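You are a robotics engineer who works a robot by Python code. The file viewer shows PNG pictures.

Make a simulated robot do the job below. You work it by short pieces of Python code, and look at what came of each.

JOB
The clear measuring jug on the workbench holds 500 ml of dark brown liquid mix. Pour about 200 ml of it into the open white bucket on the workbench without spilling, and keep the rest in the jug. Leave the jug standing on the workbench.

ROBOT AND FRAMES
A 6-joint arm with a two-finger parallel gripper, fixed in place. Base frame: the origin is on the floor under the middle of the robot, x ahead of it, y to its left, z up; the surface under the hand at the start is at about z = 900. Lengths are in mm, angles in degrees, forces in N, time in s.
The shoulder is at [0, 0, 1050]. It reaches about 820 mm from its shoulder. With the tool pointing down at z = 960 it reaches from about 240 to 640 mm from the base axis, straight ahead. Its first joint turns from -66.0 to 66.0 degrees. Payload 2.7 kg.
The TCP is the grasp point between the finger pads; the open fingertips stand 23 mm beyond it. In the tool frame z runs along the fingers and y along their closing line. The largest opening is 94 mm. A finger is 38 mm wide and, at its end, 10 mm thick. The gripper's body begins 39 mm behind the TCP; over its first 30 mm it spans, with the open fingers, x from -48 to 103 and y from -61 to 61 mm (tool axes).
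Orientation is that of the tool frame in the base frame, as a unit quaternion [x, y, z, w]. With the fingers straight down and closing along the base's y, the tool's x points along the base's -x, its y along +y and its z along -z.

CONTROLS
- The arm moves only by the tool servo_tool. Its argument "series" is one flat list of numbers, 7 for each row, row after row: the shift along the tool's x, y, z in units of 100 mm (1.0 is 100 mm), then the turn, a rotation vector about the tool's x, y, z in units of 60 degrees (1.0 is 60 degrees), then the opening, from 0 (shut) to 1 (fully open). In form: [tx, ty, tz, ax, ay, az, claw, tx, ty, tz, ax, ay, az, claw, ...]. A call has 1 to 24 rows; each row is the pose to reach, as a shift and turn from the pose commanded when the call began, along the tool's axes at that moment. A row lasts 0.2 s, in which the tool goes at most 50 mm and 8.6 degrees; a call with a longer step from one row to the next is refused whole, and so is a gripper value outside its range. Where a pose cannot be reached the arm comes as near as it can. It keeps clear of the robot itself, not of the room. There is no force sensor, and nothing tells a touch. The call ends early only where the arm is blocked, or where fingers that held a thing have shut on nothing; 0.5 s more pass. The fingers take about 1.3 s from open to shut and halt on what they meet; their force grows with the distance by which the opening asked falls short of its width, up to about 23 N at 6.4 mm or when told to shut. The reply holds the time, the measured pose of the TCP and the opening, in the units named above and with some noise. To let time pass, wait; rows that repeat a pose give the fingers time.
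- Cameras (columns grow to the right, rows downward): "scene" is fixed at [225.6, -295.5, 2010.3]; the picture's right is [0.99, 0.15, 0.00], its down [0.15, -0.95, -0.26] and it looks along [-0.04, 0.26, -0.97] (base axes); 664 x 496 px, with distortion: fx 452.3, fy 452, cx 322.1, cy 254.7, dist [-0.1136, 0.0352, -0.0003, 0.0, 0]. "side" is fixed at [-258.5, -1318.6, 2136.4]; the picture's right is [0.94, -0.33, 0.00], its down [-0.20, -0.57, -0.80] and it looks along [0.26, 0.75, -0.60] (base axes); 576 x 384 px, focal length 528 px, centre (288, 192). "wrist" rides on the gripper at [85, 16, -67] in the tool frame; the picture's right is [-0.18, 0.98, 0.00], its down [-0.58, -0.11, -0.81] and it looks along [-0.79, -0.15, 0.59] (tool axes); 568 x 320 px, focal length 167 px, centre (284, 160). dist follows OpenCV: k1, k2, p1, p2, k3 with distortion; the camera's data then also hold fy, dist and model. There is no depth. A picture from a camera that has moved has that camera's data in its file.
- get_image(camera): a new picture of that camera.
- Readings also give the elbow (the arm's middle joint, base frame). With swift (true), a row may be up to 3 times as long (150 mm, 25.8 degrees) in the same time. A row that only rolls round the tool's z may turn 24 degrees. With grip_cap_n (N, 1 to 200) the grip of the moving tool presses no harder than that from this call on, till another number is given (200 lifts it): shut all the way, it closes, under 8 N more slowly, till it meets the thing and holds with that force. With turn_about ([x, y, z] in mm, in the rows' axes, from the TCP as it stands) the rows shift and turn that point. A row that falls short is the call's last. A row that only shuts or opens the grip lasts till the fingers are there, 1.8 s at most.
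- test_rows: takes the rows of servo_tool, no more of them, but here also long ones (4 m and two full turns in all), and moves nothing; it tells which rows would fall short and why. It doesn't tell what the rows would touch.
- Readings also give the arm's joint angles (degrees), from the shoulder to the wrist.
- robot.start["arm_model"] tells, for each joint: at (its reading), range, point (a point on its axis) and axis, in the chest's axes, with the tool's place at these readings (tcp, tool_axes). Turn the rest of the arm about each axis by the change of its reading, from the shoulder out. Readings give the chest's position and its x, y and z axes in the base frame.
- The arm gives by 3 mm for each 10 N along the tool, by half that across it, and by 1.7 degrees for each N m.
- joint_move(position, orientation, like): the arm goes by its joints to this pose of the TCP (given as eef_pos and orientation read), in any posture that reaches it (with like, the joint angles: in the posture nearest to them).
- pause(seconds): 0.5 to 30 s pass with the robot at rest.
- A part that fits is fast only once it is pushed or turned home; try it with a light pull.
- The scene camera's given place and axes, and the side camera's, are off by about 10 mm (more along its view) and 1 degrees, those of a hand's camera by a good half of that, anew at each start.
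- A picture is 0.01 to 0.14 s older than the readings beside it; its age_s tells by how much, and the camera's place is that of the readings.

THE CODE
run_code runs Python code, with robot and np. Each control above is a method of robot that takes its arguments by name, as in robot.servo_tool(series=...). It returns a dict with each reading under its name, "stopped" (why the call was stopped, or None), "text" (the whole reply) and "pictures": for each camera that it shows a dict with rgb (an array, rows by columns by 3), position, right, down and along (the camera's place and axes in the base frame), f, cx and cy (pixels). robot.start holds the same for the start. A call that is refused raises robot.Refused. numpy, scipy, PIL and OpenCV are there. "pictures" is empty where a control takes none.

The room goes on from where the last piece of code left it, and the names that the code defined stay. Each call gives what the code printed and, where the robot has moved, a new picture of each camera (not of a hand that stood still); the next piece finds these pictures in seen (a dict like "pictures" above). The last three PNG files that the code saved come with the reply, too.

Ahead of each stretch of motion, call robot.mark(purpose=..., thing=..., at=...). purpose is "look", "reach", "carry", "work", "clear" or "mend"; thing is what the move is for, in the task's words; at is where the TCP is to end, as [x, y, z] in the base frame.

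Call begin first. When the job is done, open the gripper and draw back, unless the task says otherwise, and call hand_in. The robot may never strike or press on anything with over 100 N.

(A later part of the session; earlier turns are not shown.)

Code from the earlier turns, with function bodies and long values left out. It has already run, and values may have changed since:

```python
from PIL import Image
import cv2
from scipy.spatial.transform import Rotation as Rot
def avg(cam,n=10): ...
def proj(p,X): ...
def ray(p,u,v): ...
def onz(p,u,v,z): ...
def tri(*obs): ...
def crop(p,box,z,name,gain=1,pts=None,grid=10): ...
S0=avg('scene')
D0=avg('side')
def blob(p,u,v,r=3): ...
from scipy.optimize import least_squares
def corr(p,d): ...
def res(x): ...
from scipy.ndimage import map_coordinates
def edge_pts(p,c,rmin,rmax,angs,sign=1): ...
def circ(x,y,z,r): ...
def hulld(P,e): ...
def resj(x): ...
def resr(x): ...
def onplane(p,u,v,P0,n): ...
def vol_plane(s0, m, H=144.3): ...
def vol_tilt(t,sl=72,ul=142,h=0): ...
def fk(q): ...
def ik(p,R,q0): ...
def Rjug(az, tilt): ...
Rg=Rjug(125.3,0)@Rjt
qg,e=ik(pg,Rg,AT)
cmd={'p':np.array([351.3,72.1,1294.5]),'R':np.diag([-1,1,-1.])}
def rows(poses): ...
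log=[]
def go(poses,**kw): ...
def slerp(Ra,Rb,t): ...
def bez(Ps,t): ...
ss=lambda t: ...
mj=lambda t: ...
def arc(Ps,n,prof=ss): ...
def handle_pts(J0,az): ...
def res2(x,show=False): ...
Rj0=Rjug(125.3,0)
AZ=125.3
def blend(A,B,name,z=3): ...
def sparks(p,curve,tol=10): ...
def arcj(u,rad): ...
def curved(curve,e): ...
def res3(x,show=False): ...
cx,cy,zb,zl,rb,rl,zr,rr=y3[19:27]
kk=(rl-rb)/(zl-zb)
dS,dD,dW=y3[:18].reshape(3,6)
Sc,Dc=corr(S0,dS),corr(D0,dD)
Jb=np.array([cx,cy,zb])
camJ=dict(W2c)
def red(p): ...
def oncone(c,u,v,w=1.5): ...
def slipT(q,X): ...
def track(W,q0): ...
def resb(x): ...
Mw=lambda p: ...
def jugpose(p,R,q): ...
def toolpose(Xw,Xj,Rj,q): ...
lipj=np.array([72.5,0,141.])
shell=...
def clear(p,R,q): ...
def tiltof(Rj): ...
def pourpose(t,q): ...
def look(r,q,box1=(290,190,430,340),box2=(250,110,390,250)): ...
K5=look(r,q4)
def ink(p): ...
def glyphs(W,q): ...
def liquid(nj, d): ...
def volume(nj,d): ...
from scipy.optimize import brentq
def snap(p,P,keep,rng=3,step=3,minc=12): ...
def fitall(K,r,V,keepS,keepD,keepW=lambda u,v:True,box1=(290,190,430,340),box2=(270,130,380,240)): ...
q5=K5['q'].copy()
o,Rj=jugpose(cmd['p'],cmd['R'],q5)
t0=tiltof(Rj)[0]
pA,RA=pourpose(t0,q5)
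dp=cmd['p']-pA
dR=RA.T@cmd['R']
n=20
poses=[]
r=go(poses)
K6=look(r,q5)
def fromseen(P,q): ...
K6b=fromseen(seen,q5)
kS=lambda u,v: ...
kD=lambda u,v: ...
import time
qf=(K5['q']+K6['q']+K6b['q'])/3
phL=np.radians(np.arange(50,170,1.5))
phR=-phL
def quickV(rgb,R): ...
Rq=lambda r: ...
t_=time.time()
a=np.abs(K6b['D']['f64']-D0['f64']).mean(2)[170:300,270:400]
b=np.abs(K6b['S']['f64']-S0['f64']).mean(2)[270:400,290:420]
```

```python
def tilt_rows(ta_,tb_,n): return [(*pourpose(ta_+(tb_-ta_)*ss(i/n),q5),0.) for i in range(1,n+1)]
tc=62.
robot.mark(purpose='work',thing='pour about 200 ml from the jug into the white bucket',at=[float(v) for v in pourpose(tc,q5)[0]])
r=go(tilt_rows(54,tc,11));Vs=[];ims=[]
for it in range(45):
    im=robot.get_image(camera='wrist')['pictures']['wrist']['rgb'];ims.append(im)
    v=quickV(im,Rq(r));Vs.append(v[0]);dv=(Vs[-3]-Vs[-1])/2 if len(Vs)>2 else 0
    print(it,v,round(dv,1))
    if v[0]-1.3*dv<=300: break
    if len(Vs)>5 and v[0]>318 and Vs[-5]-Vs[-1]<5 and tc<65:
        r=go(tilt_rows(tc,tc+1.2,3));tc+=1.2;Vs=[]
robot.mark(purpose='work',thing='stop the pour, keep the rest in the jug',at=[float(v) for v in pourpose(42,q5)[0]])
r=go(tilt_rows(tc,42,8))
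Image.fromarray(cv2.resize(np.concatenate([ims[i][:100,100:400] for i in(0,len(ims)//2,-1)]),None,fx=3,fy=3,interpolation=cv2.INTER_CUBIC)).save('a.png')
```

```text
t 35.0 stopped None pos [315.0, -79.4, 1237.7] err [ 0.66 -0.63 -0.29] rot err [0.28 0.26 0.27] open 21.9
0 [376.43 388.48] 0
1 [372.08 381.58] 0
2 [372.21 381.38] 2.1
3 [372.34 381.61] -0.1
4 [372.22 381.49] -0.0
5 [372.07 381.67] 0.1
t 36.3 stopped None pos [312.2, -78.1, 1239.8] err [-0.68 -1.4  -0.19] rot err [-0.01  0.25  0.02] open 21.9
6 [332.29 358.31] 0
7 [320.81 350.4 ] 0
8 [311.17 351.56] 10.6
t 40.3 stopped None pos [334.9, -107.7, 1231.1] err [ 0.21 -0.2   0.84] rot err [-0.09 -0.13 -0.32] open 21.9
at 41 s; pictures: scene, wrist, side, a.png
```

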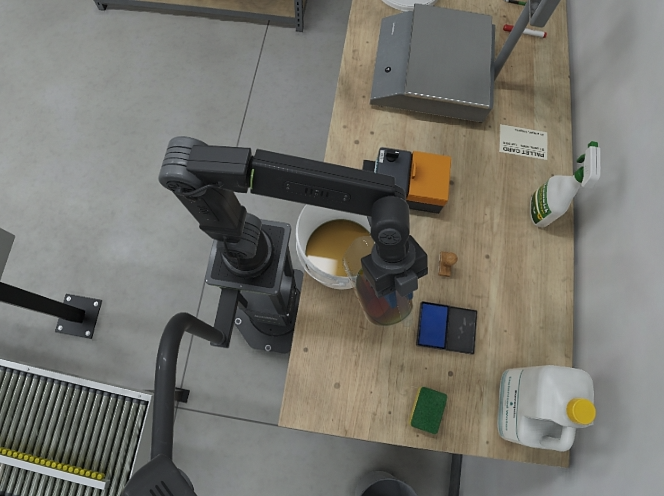

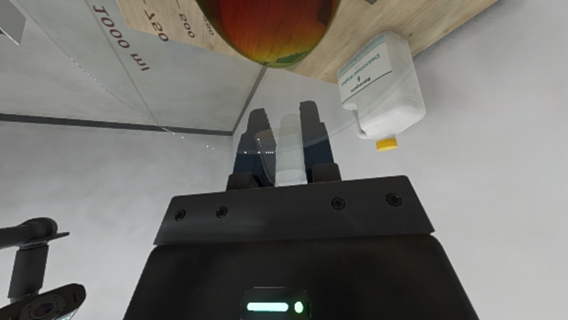

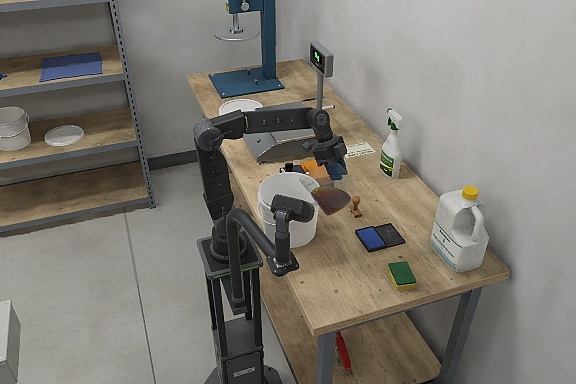

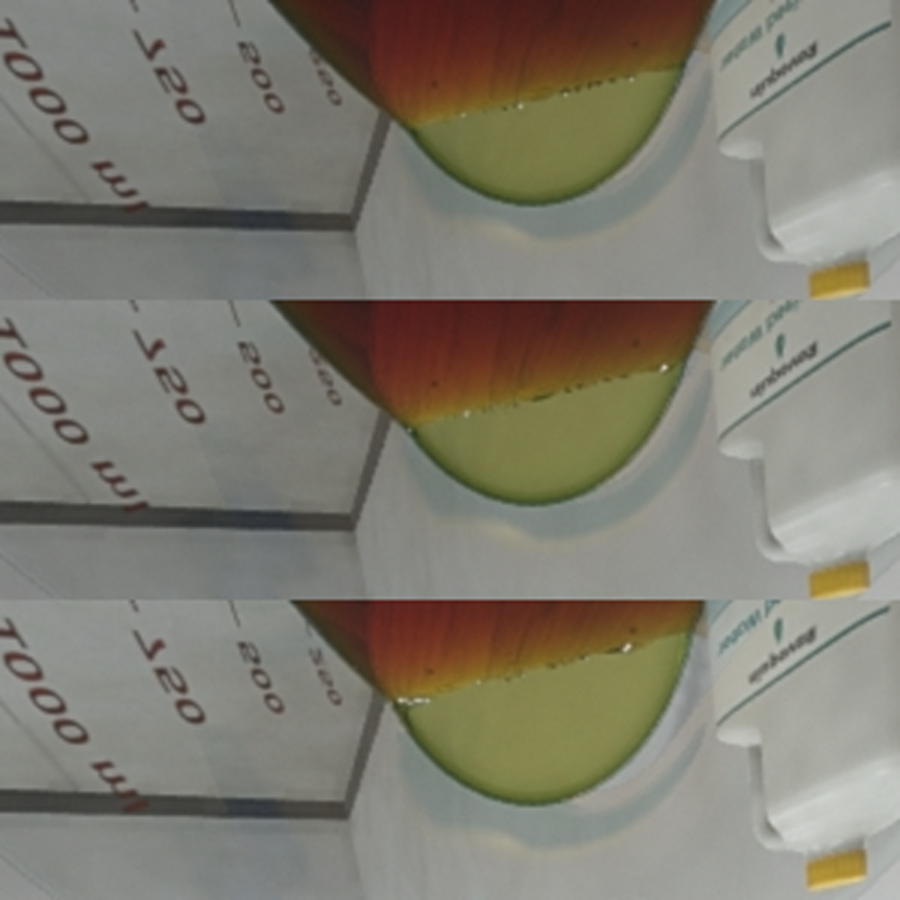

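```python
K7=fromseen(seen,q5)
print(quickV(K7['W']['rgb'],Rq(r)))
K7['W']=corr(avg('wrist',3),dW);print(quickV(K7['W']['rgb'],Rq(r)))
fitall(K7,r,300,lambda u,v:(u<376 and v>284) or v>315,lambda u,v:u>338 or v>187)
```

```text
[307.16 301.75]
[307.06 301.62]
n [14, 22, 28, 29, 33] rms [0.43, 0.54, 0.54, 0.52, 0.65]
q [13.41  1.46 -1.04  0.24 -0.08  0.21] img off [ 0.04 -0.4  -0.41  0.41] tilt [42.26 -0.04] V 306.8 level over lip -26.1 lip [ 257.63   -1.11 1150.86] tip gap -0.8
at 41 s; pictures: a.png, b.png, c.png
```

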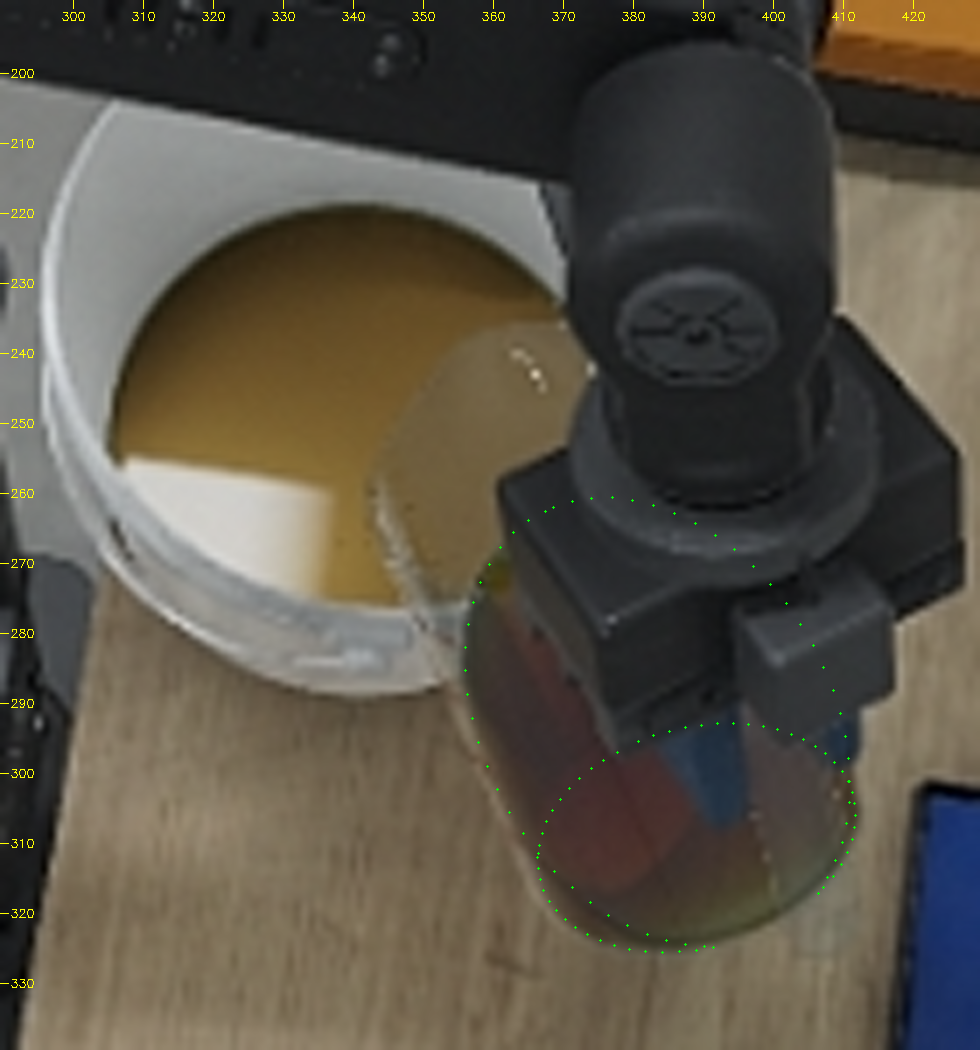

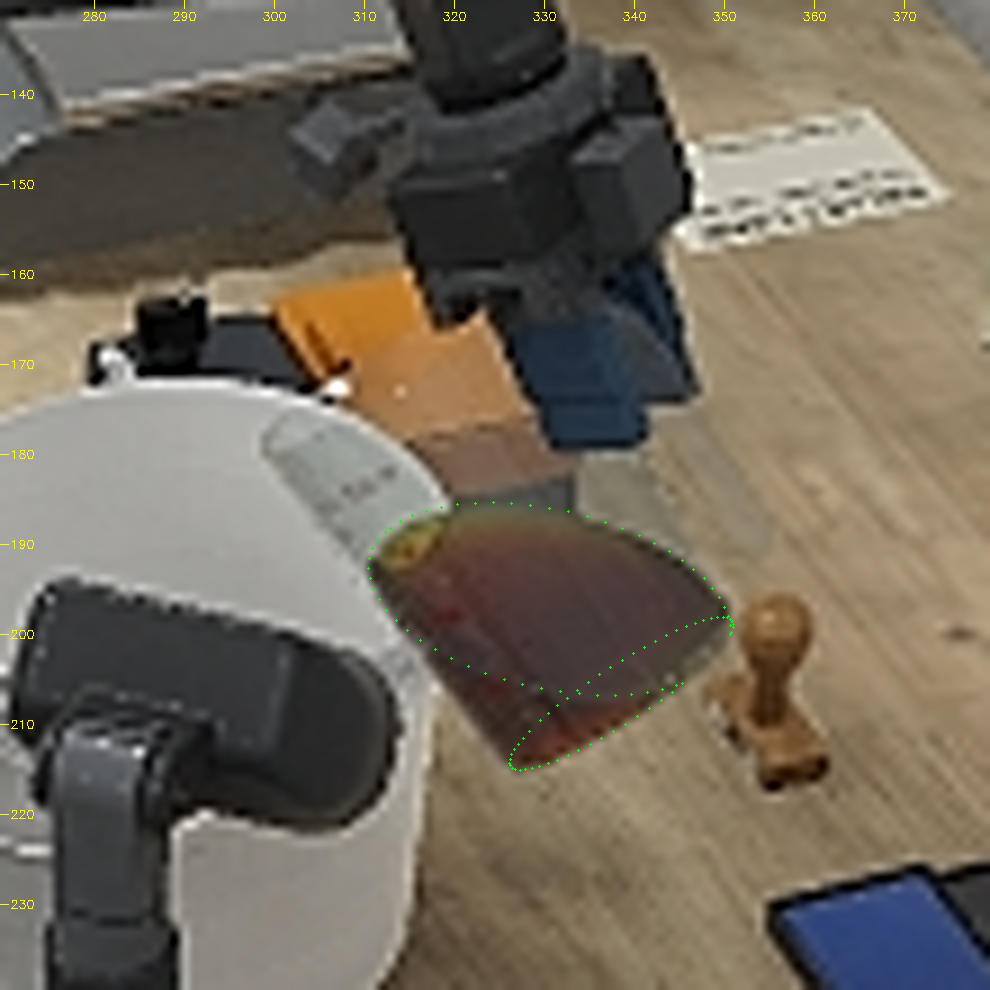

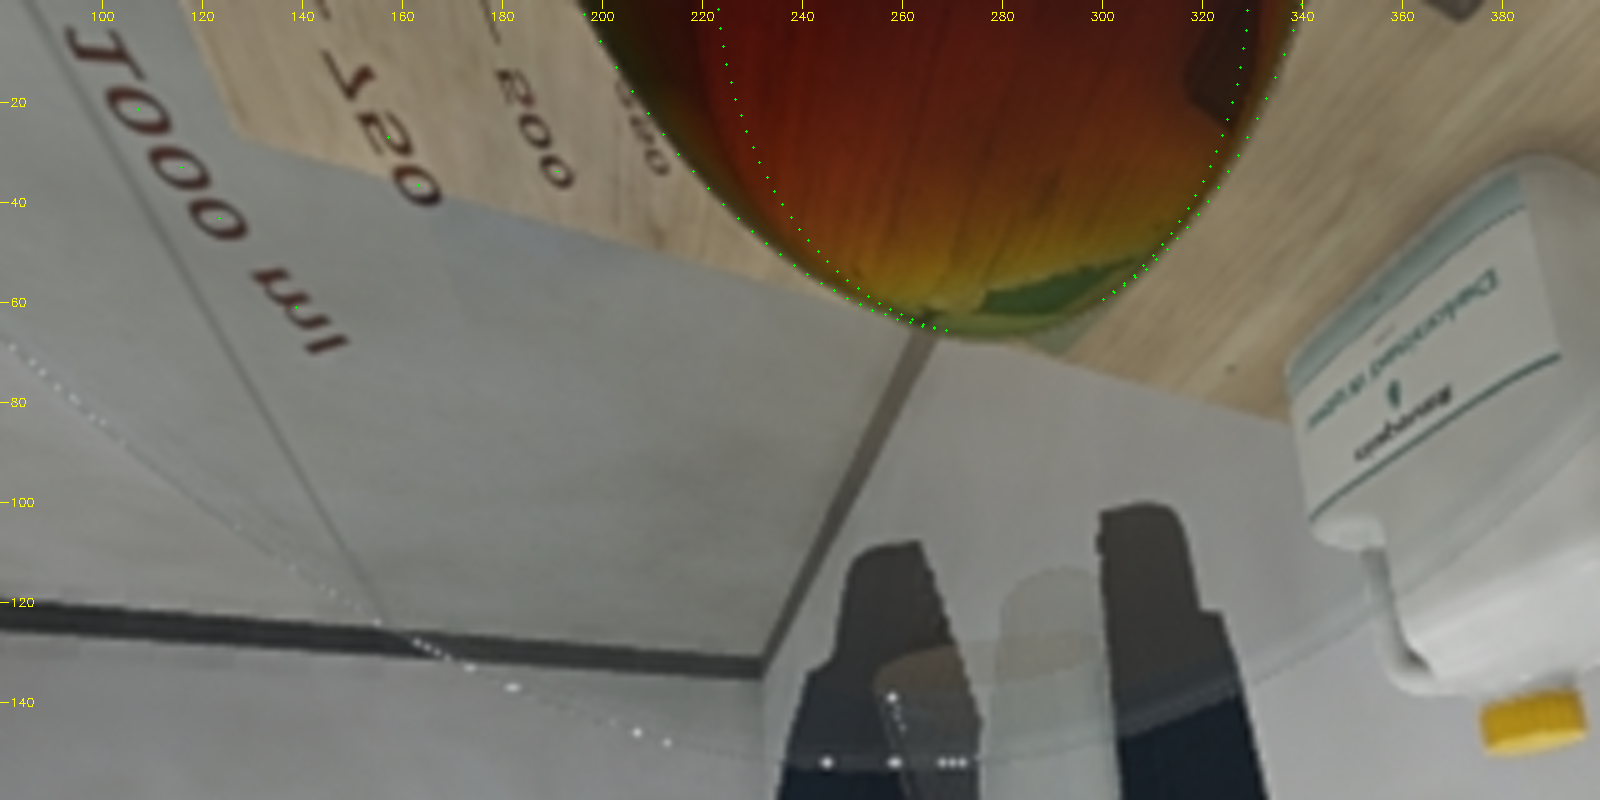

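```python
q7=(K7['q']+qf)/2
pset,Rset=toolpose(Jb,np.zeros(3),Rjug(AZ,0),q7);print(pset,ik(pset,Rset,qg))
pa=cmd['p'].copy();Ra=cmd['R'].copy();n=20;pe=pset+[0,0,12]
pts=arc([pa,pa+[5,-140,0],pe+[0,5,130],pe],n,ss)
poses=[(p,slerp(Ra,Rset,ss((i+1)/(n-3))),0.) for i,p in enumerate(pts)]
cl=[round(clear(p,R,q7)) for p,R,g in poses];print(cl)
low=[round((jugpose(p,R,q7)[0]+shell@jugpose(p,R,q7)[1].T)[:,2].min()) for p,R,g in poses];print(low)
tr=robot.test_rows(series=rows(poses))['text'];print(tr)
if min(cl)>=14 and 'every row is in reach' in tr:
    robot.mark(purpose='carry',thing='clear measuring jug',at=[float(v) for v in pset])
    r=go(poses)
    K8=look(r,q7,(290,350,430,490),(290,200,430,340))
```

```text
[ 308.28 -376.48 1013.26] (array([45.89, 39.94,  0.  , 72.64,  2.63, 83.55,  8.23]), np.float64(3.68617080671456e-13))
[20, 23, 29, 36, 46, 57, 70, 84, 99, 114, 129, 142, 153, 163, 169, 173, 176, 178, 178, 178]
[1060, 1060, 1060, 1060, 1060, 1058, 1056, 1051, 1045, 1036, 1025, 1012, 997, 981, 964, 948, 933, 921, 913, 910]
every row is in reach
t 45.3 stopped None pos [308.5, -376.5, 1024.3] err [ 0.22 -0.02 -0.96] rot err [-0.25 -0.32 -0.09] open 21.9
slip pitch,dx,dz,roll,yaw,dy [ 42.32  79.71  -8.71 -23.06  47.82  20.36] rms 6.2 0
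tilt,roll [ 38.89 -12.87] lip [ 115.47 -302.64  962.02]
at 45 s; pictures: scene, wrist, side, a.png, b.png, c.png
```

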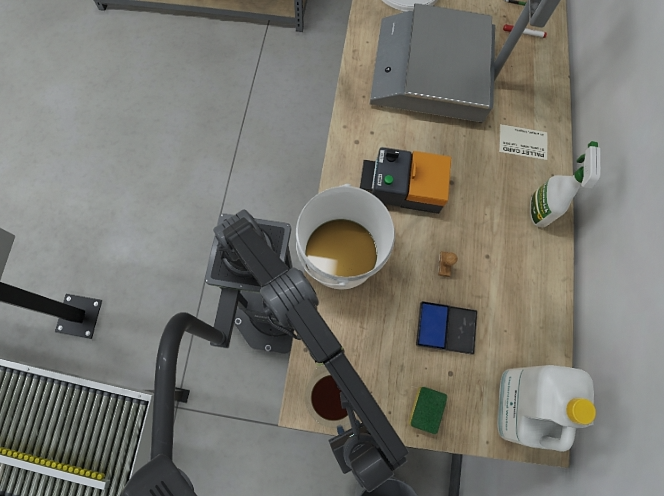

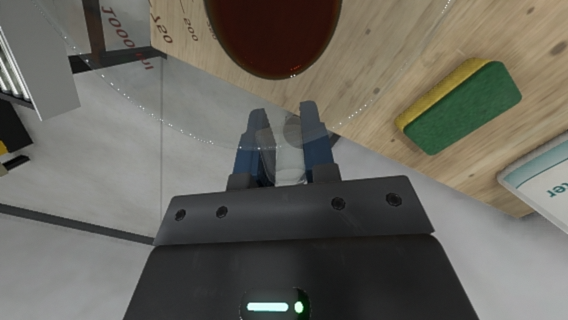

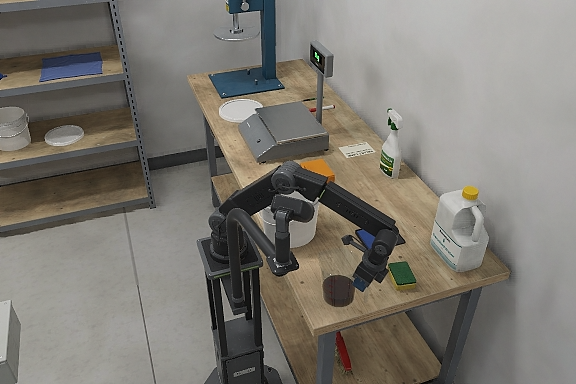

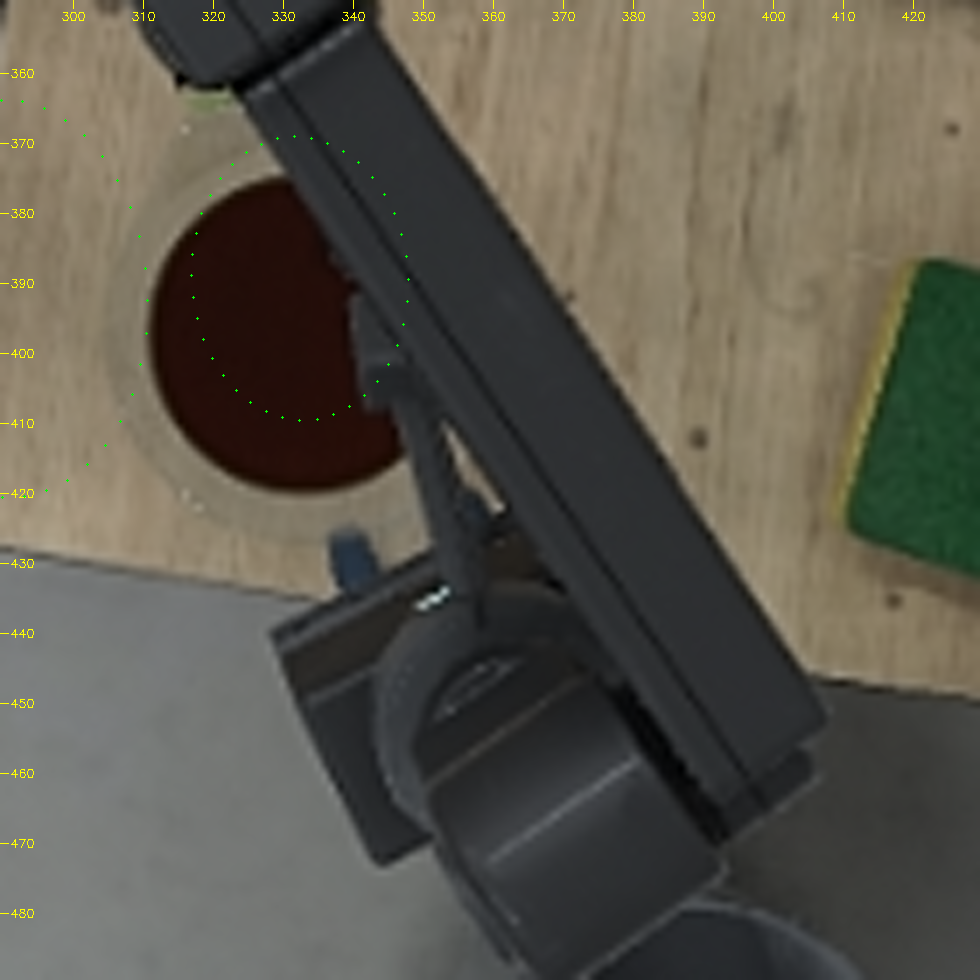

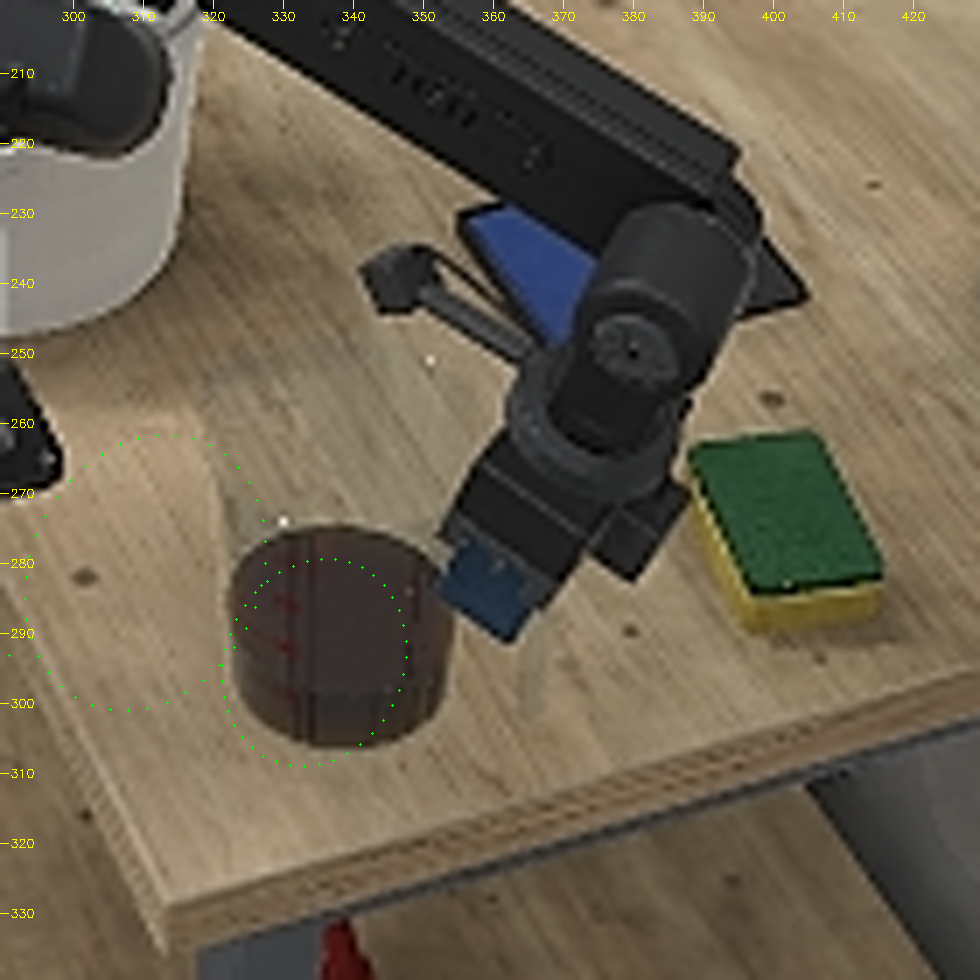

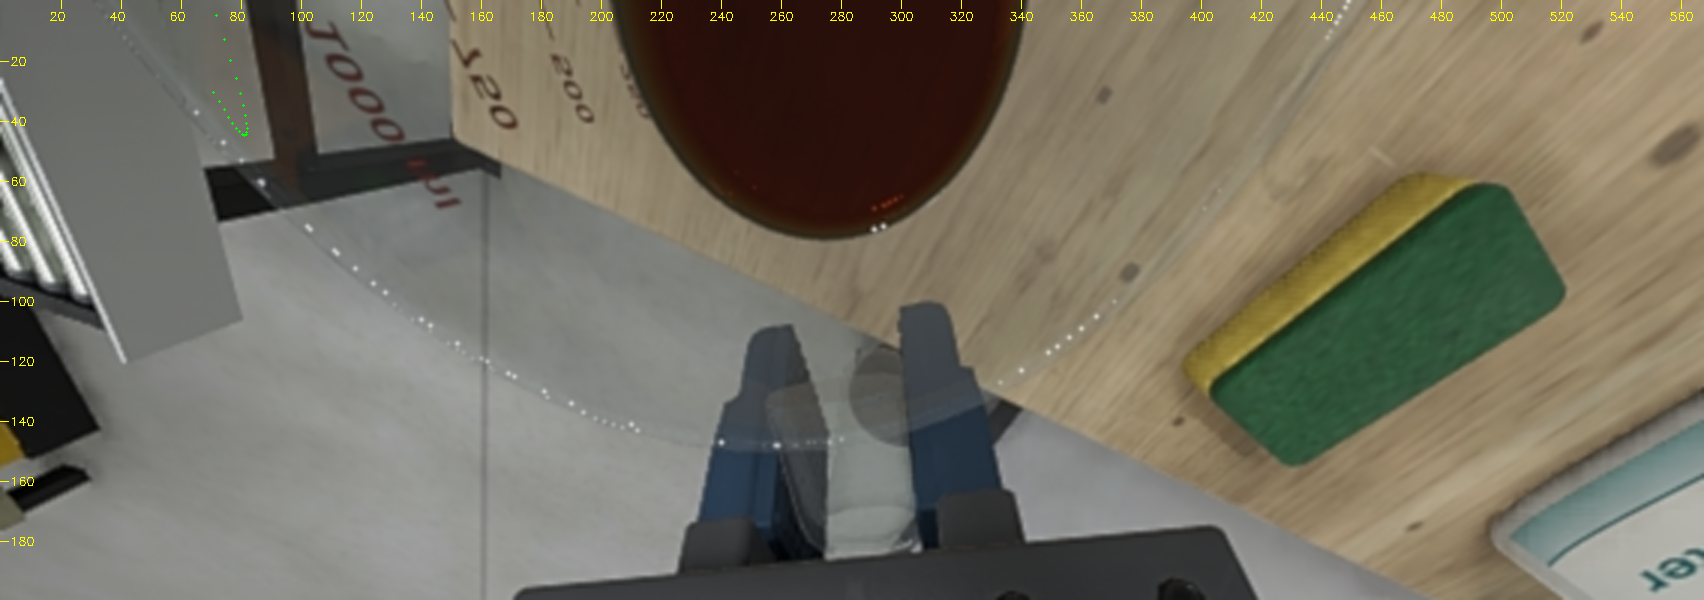

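```python
K8['q']=q7+[2,.3,-1,0,0,0]
for _ in range(2):
    fitall(K8,r,305,lambda u,v:u<326 or (v>410 and u<345),lambda u,v:u<348 or v>294,box1=(290,350,400,460),box2=(300,230,400,330))
print('base centre',K8['o'],'was',Jb)
```

```text
n [14, 48, 27, 29, 37] rms [0.34, 0.53, 0.21, 0.36, 0.46]
q [15.48  1.99 -1.78  0.23  0.5  -0.32] img off [ 0.08  0.01  0.19 -0.43] tilt [ 2.46 -0.38] V 290.5 level over lip -98.4 lip [ 218.52 -252.9  1046.12] tip gap -1.0
n [14, 48, 27, 29, 37] rms [0.35, 0.53, 0.18, 0.34, 0.45]
q [15.48  1.99 -1.79  0.23  0.5  -0.32] img off [ 0.09  0.01  0.17 -0.44] tilt [ 2.46 -0.37] V 290.6 level over lip -98.4 lip [ 218.52 -252.9  1046.12] tip gap -1.0
base centre [ 265.28 -315.93  908.36] was [ 262.18 -312.55  901.4 ]
at 45 s; pictures: a.png, b.png, c.png
```

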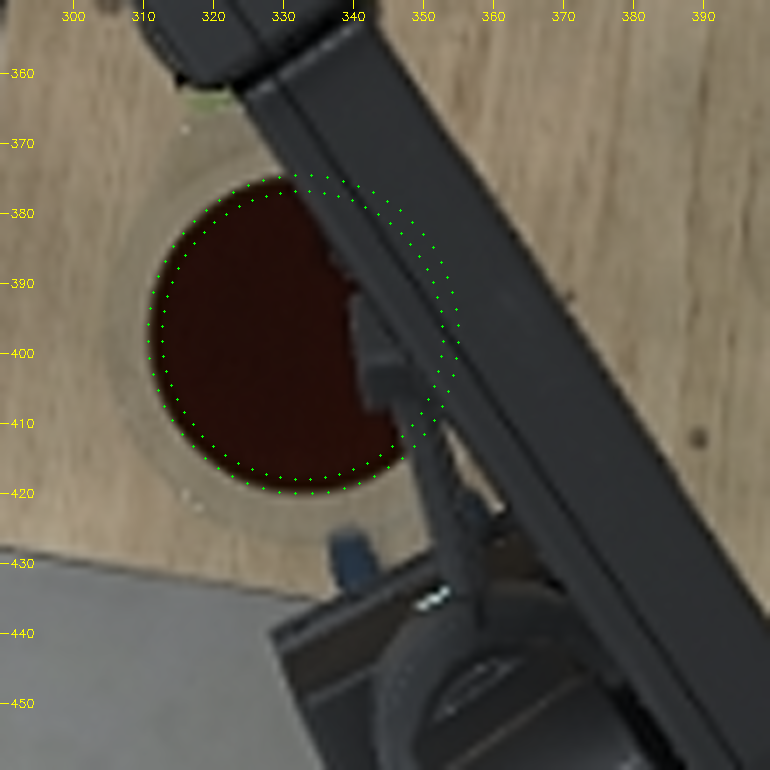

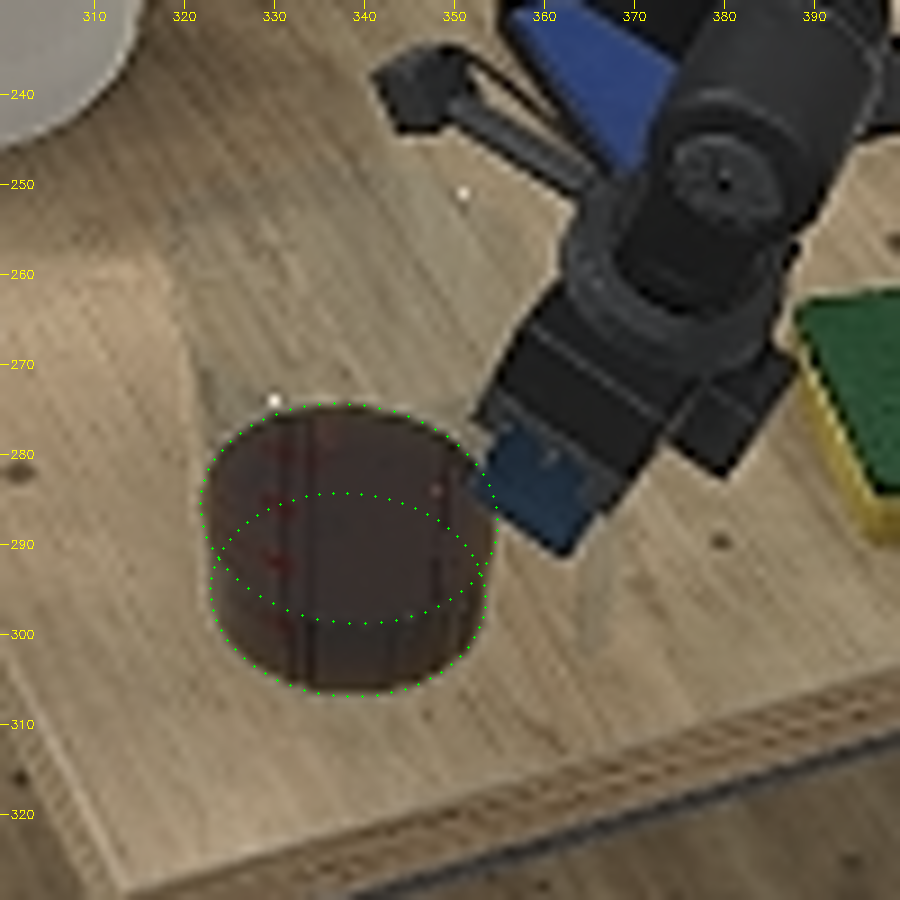

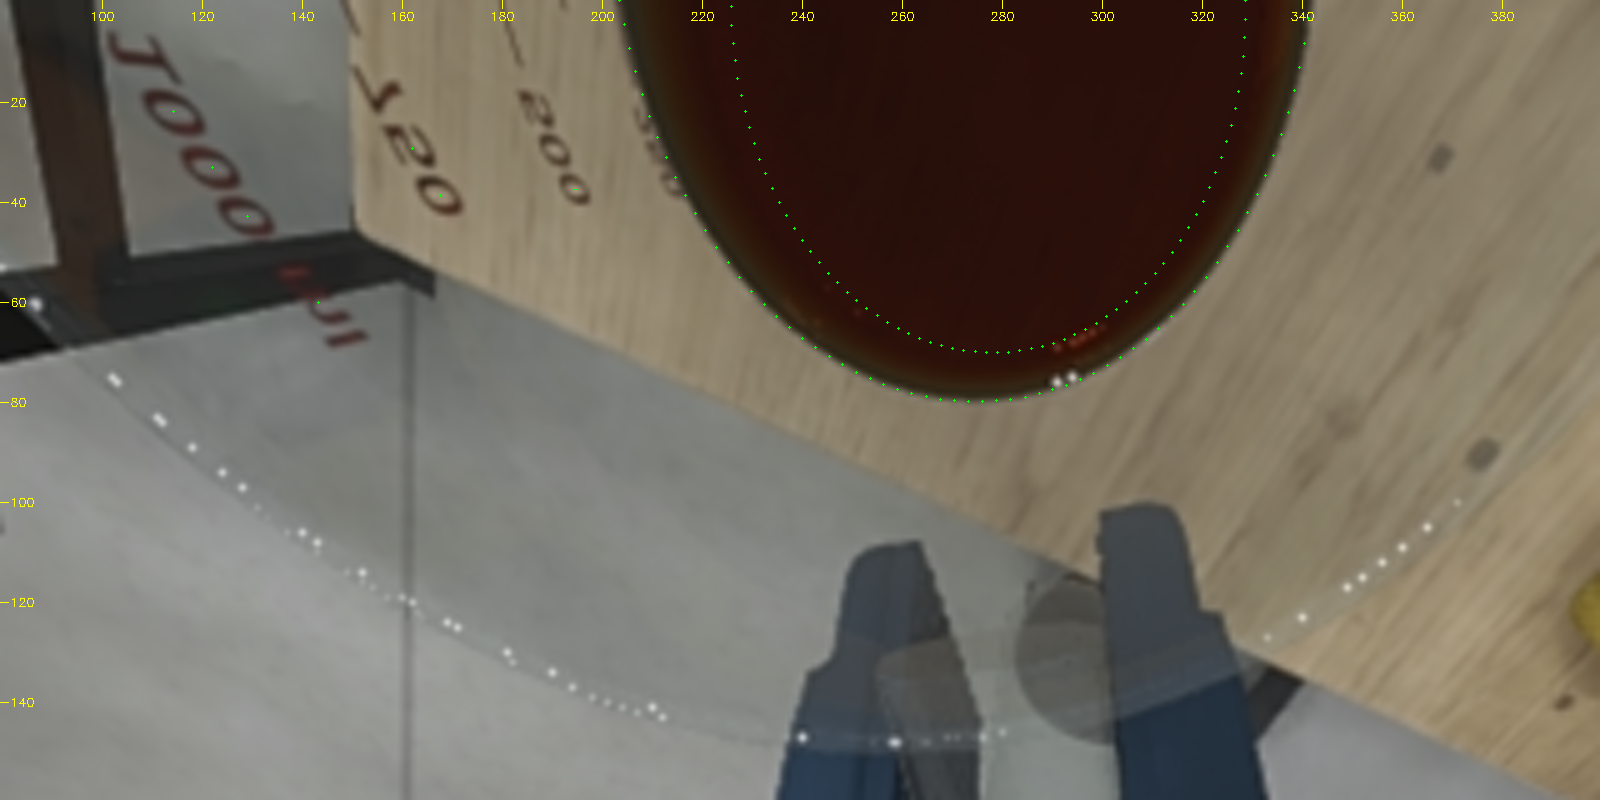

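```python
pa=cmd['p'].copy();Ra=cmd['R'].copy();o8=K8['o'];n=4;poses=[]
for i in range(1,n+1):
    w=ss(i/n);Q=Rot.from_rotvec(-2.2*w*Rj0[:,1],degrees=True).as_matrix()
    poses.append((o8+Q@(pa-o8)+w*np.array([-2.5,3,-7.8]),Q@Ra,0.))
robot.mark(purpose='carry',thing='clear measuring jug',at=[float(v) for v in poses[-1][0]])
r=go(poses)
K9=dict(W=corr(avg('wrist',4),dW),D=corr(avg('side',1),dD),S=corr(avg('scene',1),dS),q=K8['q'].copy())
fitall(K9,r,295,lambda u,v:u<326 or (v>410 and u<345),lambda u,v:u<348 or v>296,box1=(290,350,400,460),box2=(300,230,400,330))
print('base centre',K9['o'],'was',Jb)
```

```text
t 46.5 stopped None pos [309.7, -377.9, 1014.1] err [ 1.36 -0.8  -0.42] rot err [-0.12 -0.24 -0.02] open 21.9
n [12, 61, 26, 30, 38] rms [0.32, 0.48, 0.17, 0.51, 0.36]
q [15.5   2.17 -1.78  0.34  0.68 -0.7 ] img off [ 0.05 -0.32 -0.01 -0.35] tilt [ 0.19 -0.17] V 291.4 level over lip -101.3 lip [ 220.2  -254.96 1042.  ] tip gap -0.9
base centre [ 263.51 -313.69  901.25] was [ 262.18 -312.55  901.4 ]
at 46 s; pictures: scene, wrist, side, a.png, b.png, c.png
```

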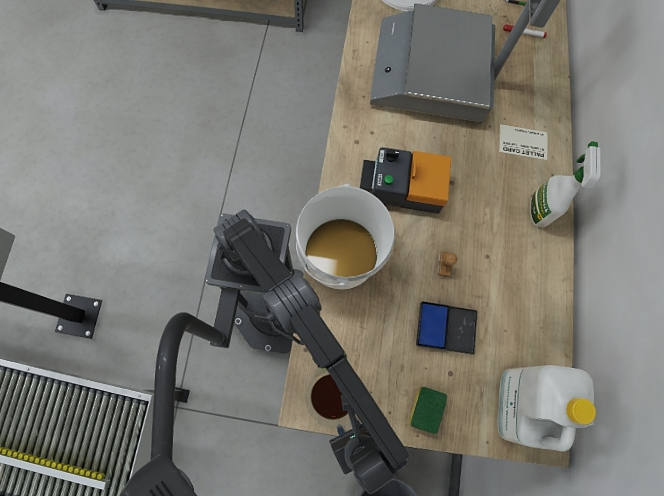

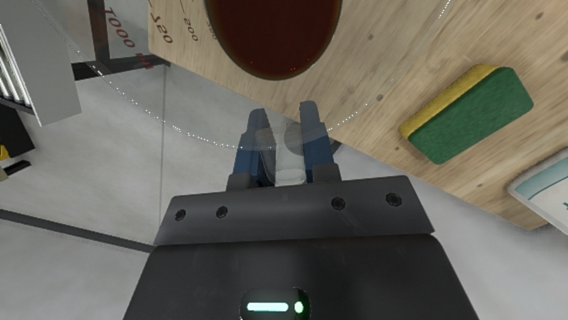

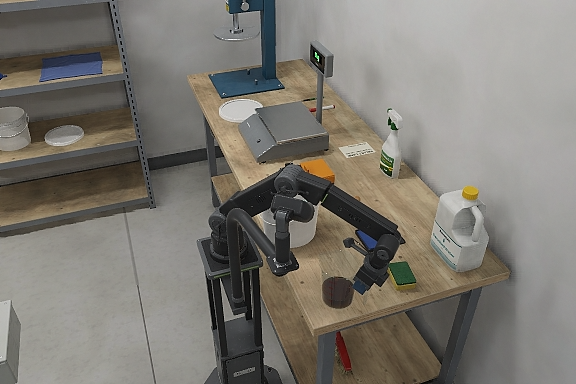

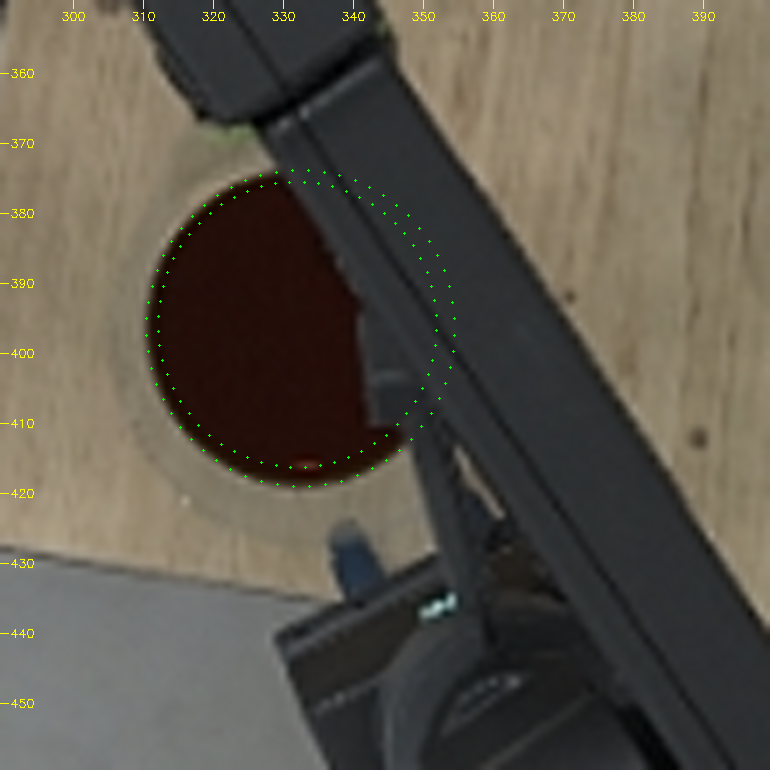

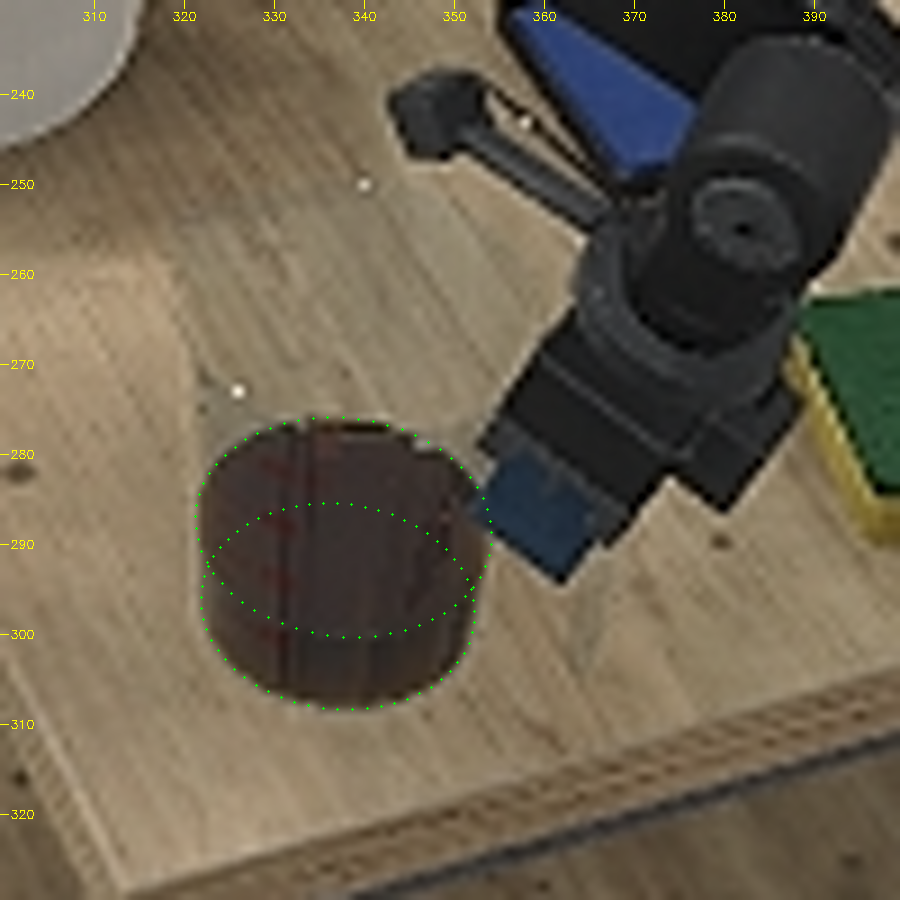

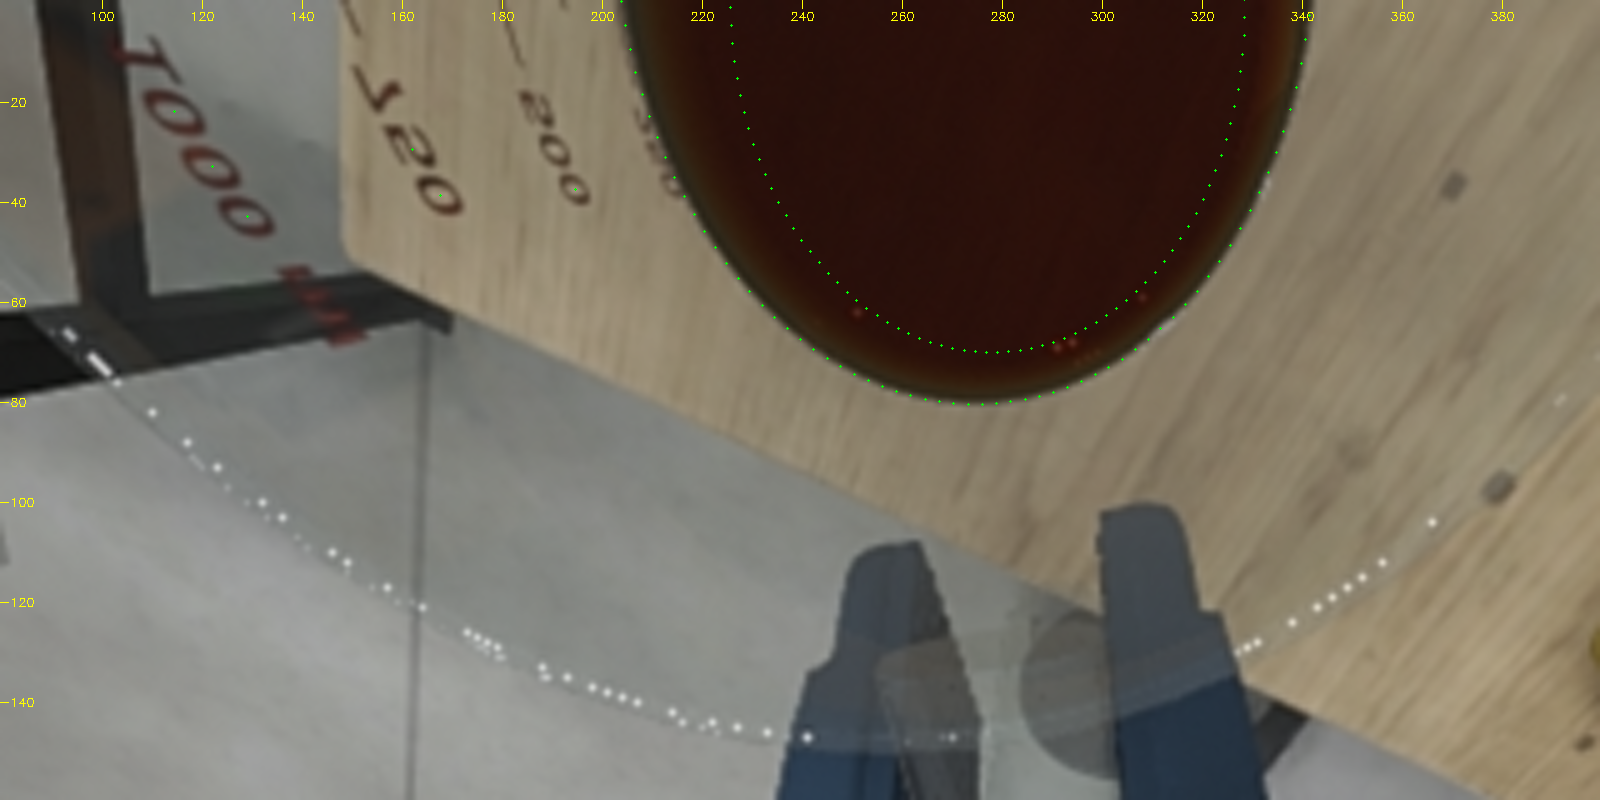

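```python
pa=cmd['p'].copy();Ra=cmd['R'].copy();pe=pa-Ra[:,2]*80+[0,0,95];n=9
robot.mark(purpose='clear',thing='clear measuring jug',at=[float(v) for v in pe])
r=go([(pa,Ra,52/94)])
pts=arc([pa,pa-Ra[:,2]*80,pe],n)
poses=[(p,slerp(Ra,Rg,ss((i-2)/(n-3))),(52+42*ss((i+1)/6))/94) for i,p in enumerate(pts)]
r=go(poses)
SE,DE,WE=corr(avg('scene',4),dS),corr(avg('side',4),dD),corr(avg('wrist',4),dW)
def lv(x): return np.r_[circ(x[0],x[1],zb,rb),circ(x[0],x[1],zb+x[2],rb+kk*x[2])]
def level(cs,x):
    E=[snap(c,proj(c,lv(x)),k) for c,k in cs]
    x=least_squares(lambda x:np.concatenate([hulld(proj(c,lv(x)),e) for (c,k),e in zip(cs,E)]),x,loss='soft_l1',f_scale=.3).x
    r1=rb+kk*x[2];return x,np.pi*x[2]*(rb*rb+rb*r1+r1*r1)/3e3
kS=lambda u,v:u<326 or (v>410 and u<345)
print('before',level([(Sc,kS),(Dc,lambda u,v:True)],[cx,cy,65]))
print('after',level([(SE,kS),(DE,lambda u,v:True)],[cx,cy,40]))
crop(SE,(270,130,520,470),3,'a.png',grid=20);crop(DE,(240,140,440,340),5,'b.png',grid=20)
```

```text
t 47.4 stopped None pos [309.4, -377.7, 1014.6] err [ 1.06 -0.6   0.08] rot err [-0.12 -0.24 -0.02] open 51.9
t 49.7 stopped None pos [321.8, -397.8, 1186.2] err [-1.05  0.17  0.82] rot err [-0.12 -0.23  0.07] open 93.4
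before (array([ 262.29, -312.44,   64.87]), np.float64(498.9153710115876))
after (array([ 263.26, -312.39,   39.59]), np.float64(292.12706137744095))
at 50 s; pictures: scene, wrist, side, a.png, b.png
```

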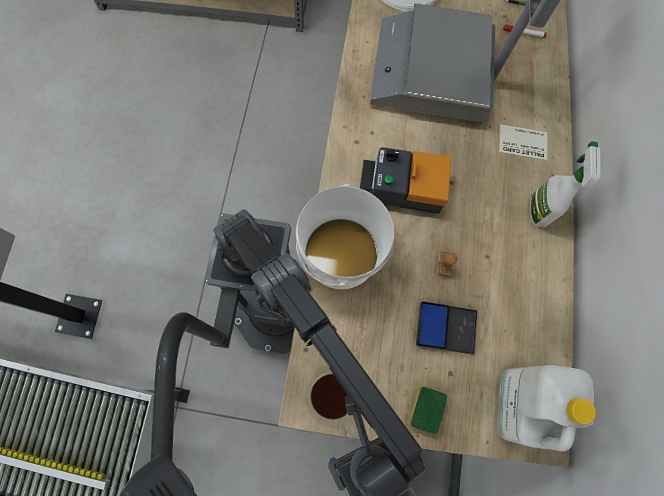

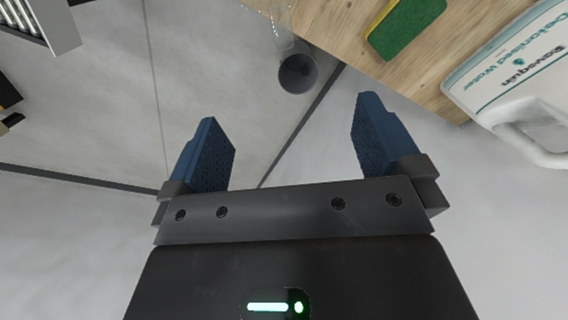

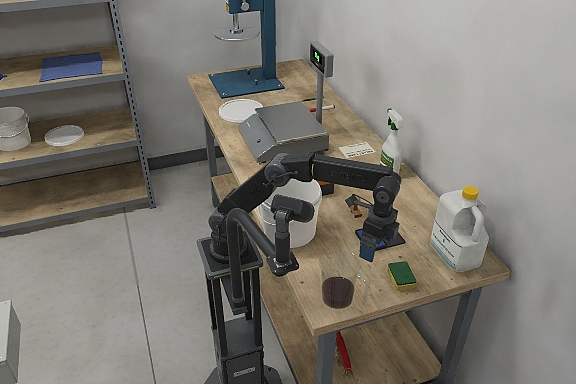

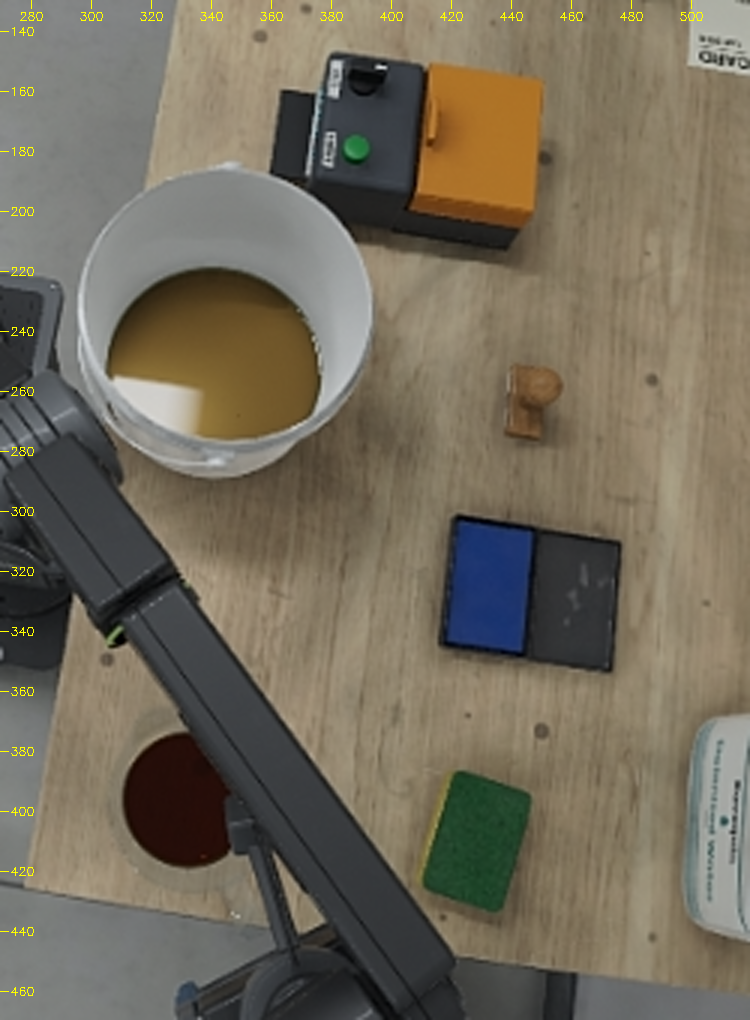

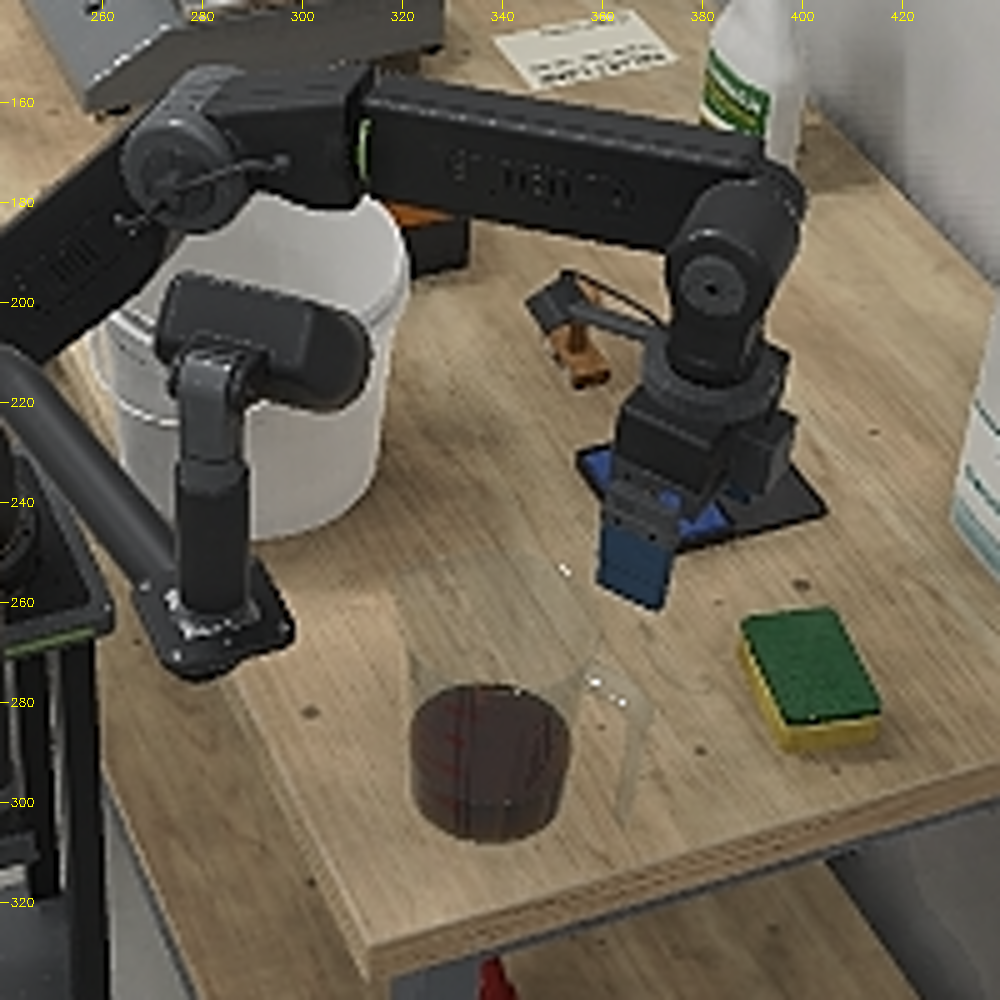

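Request:
hand_in()

```text
Handed in.
```

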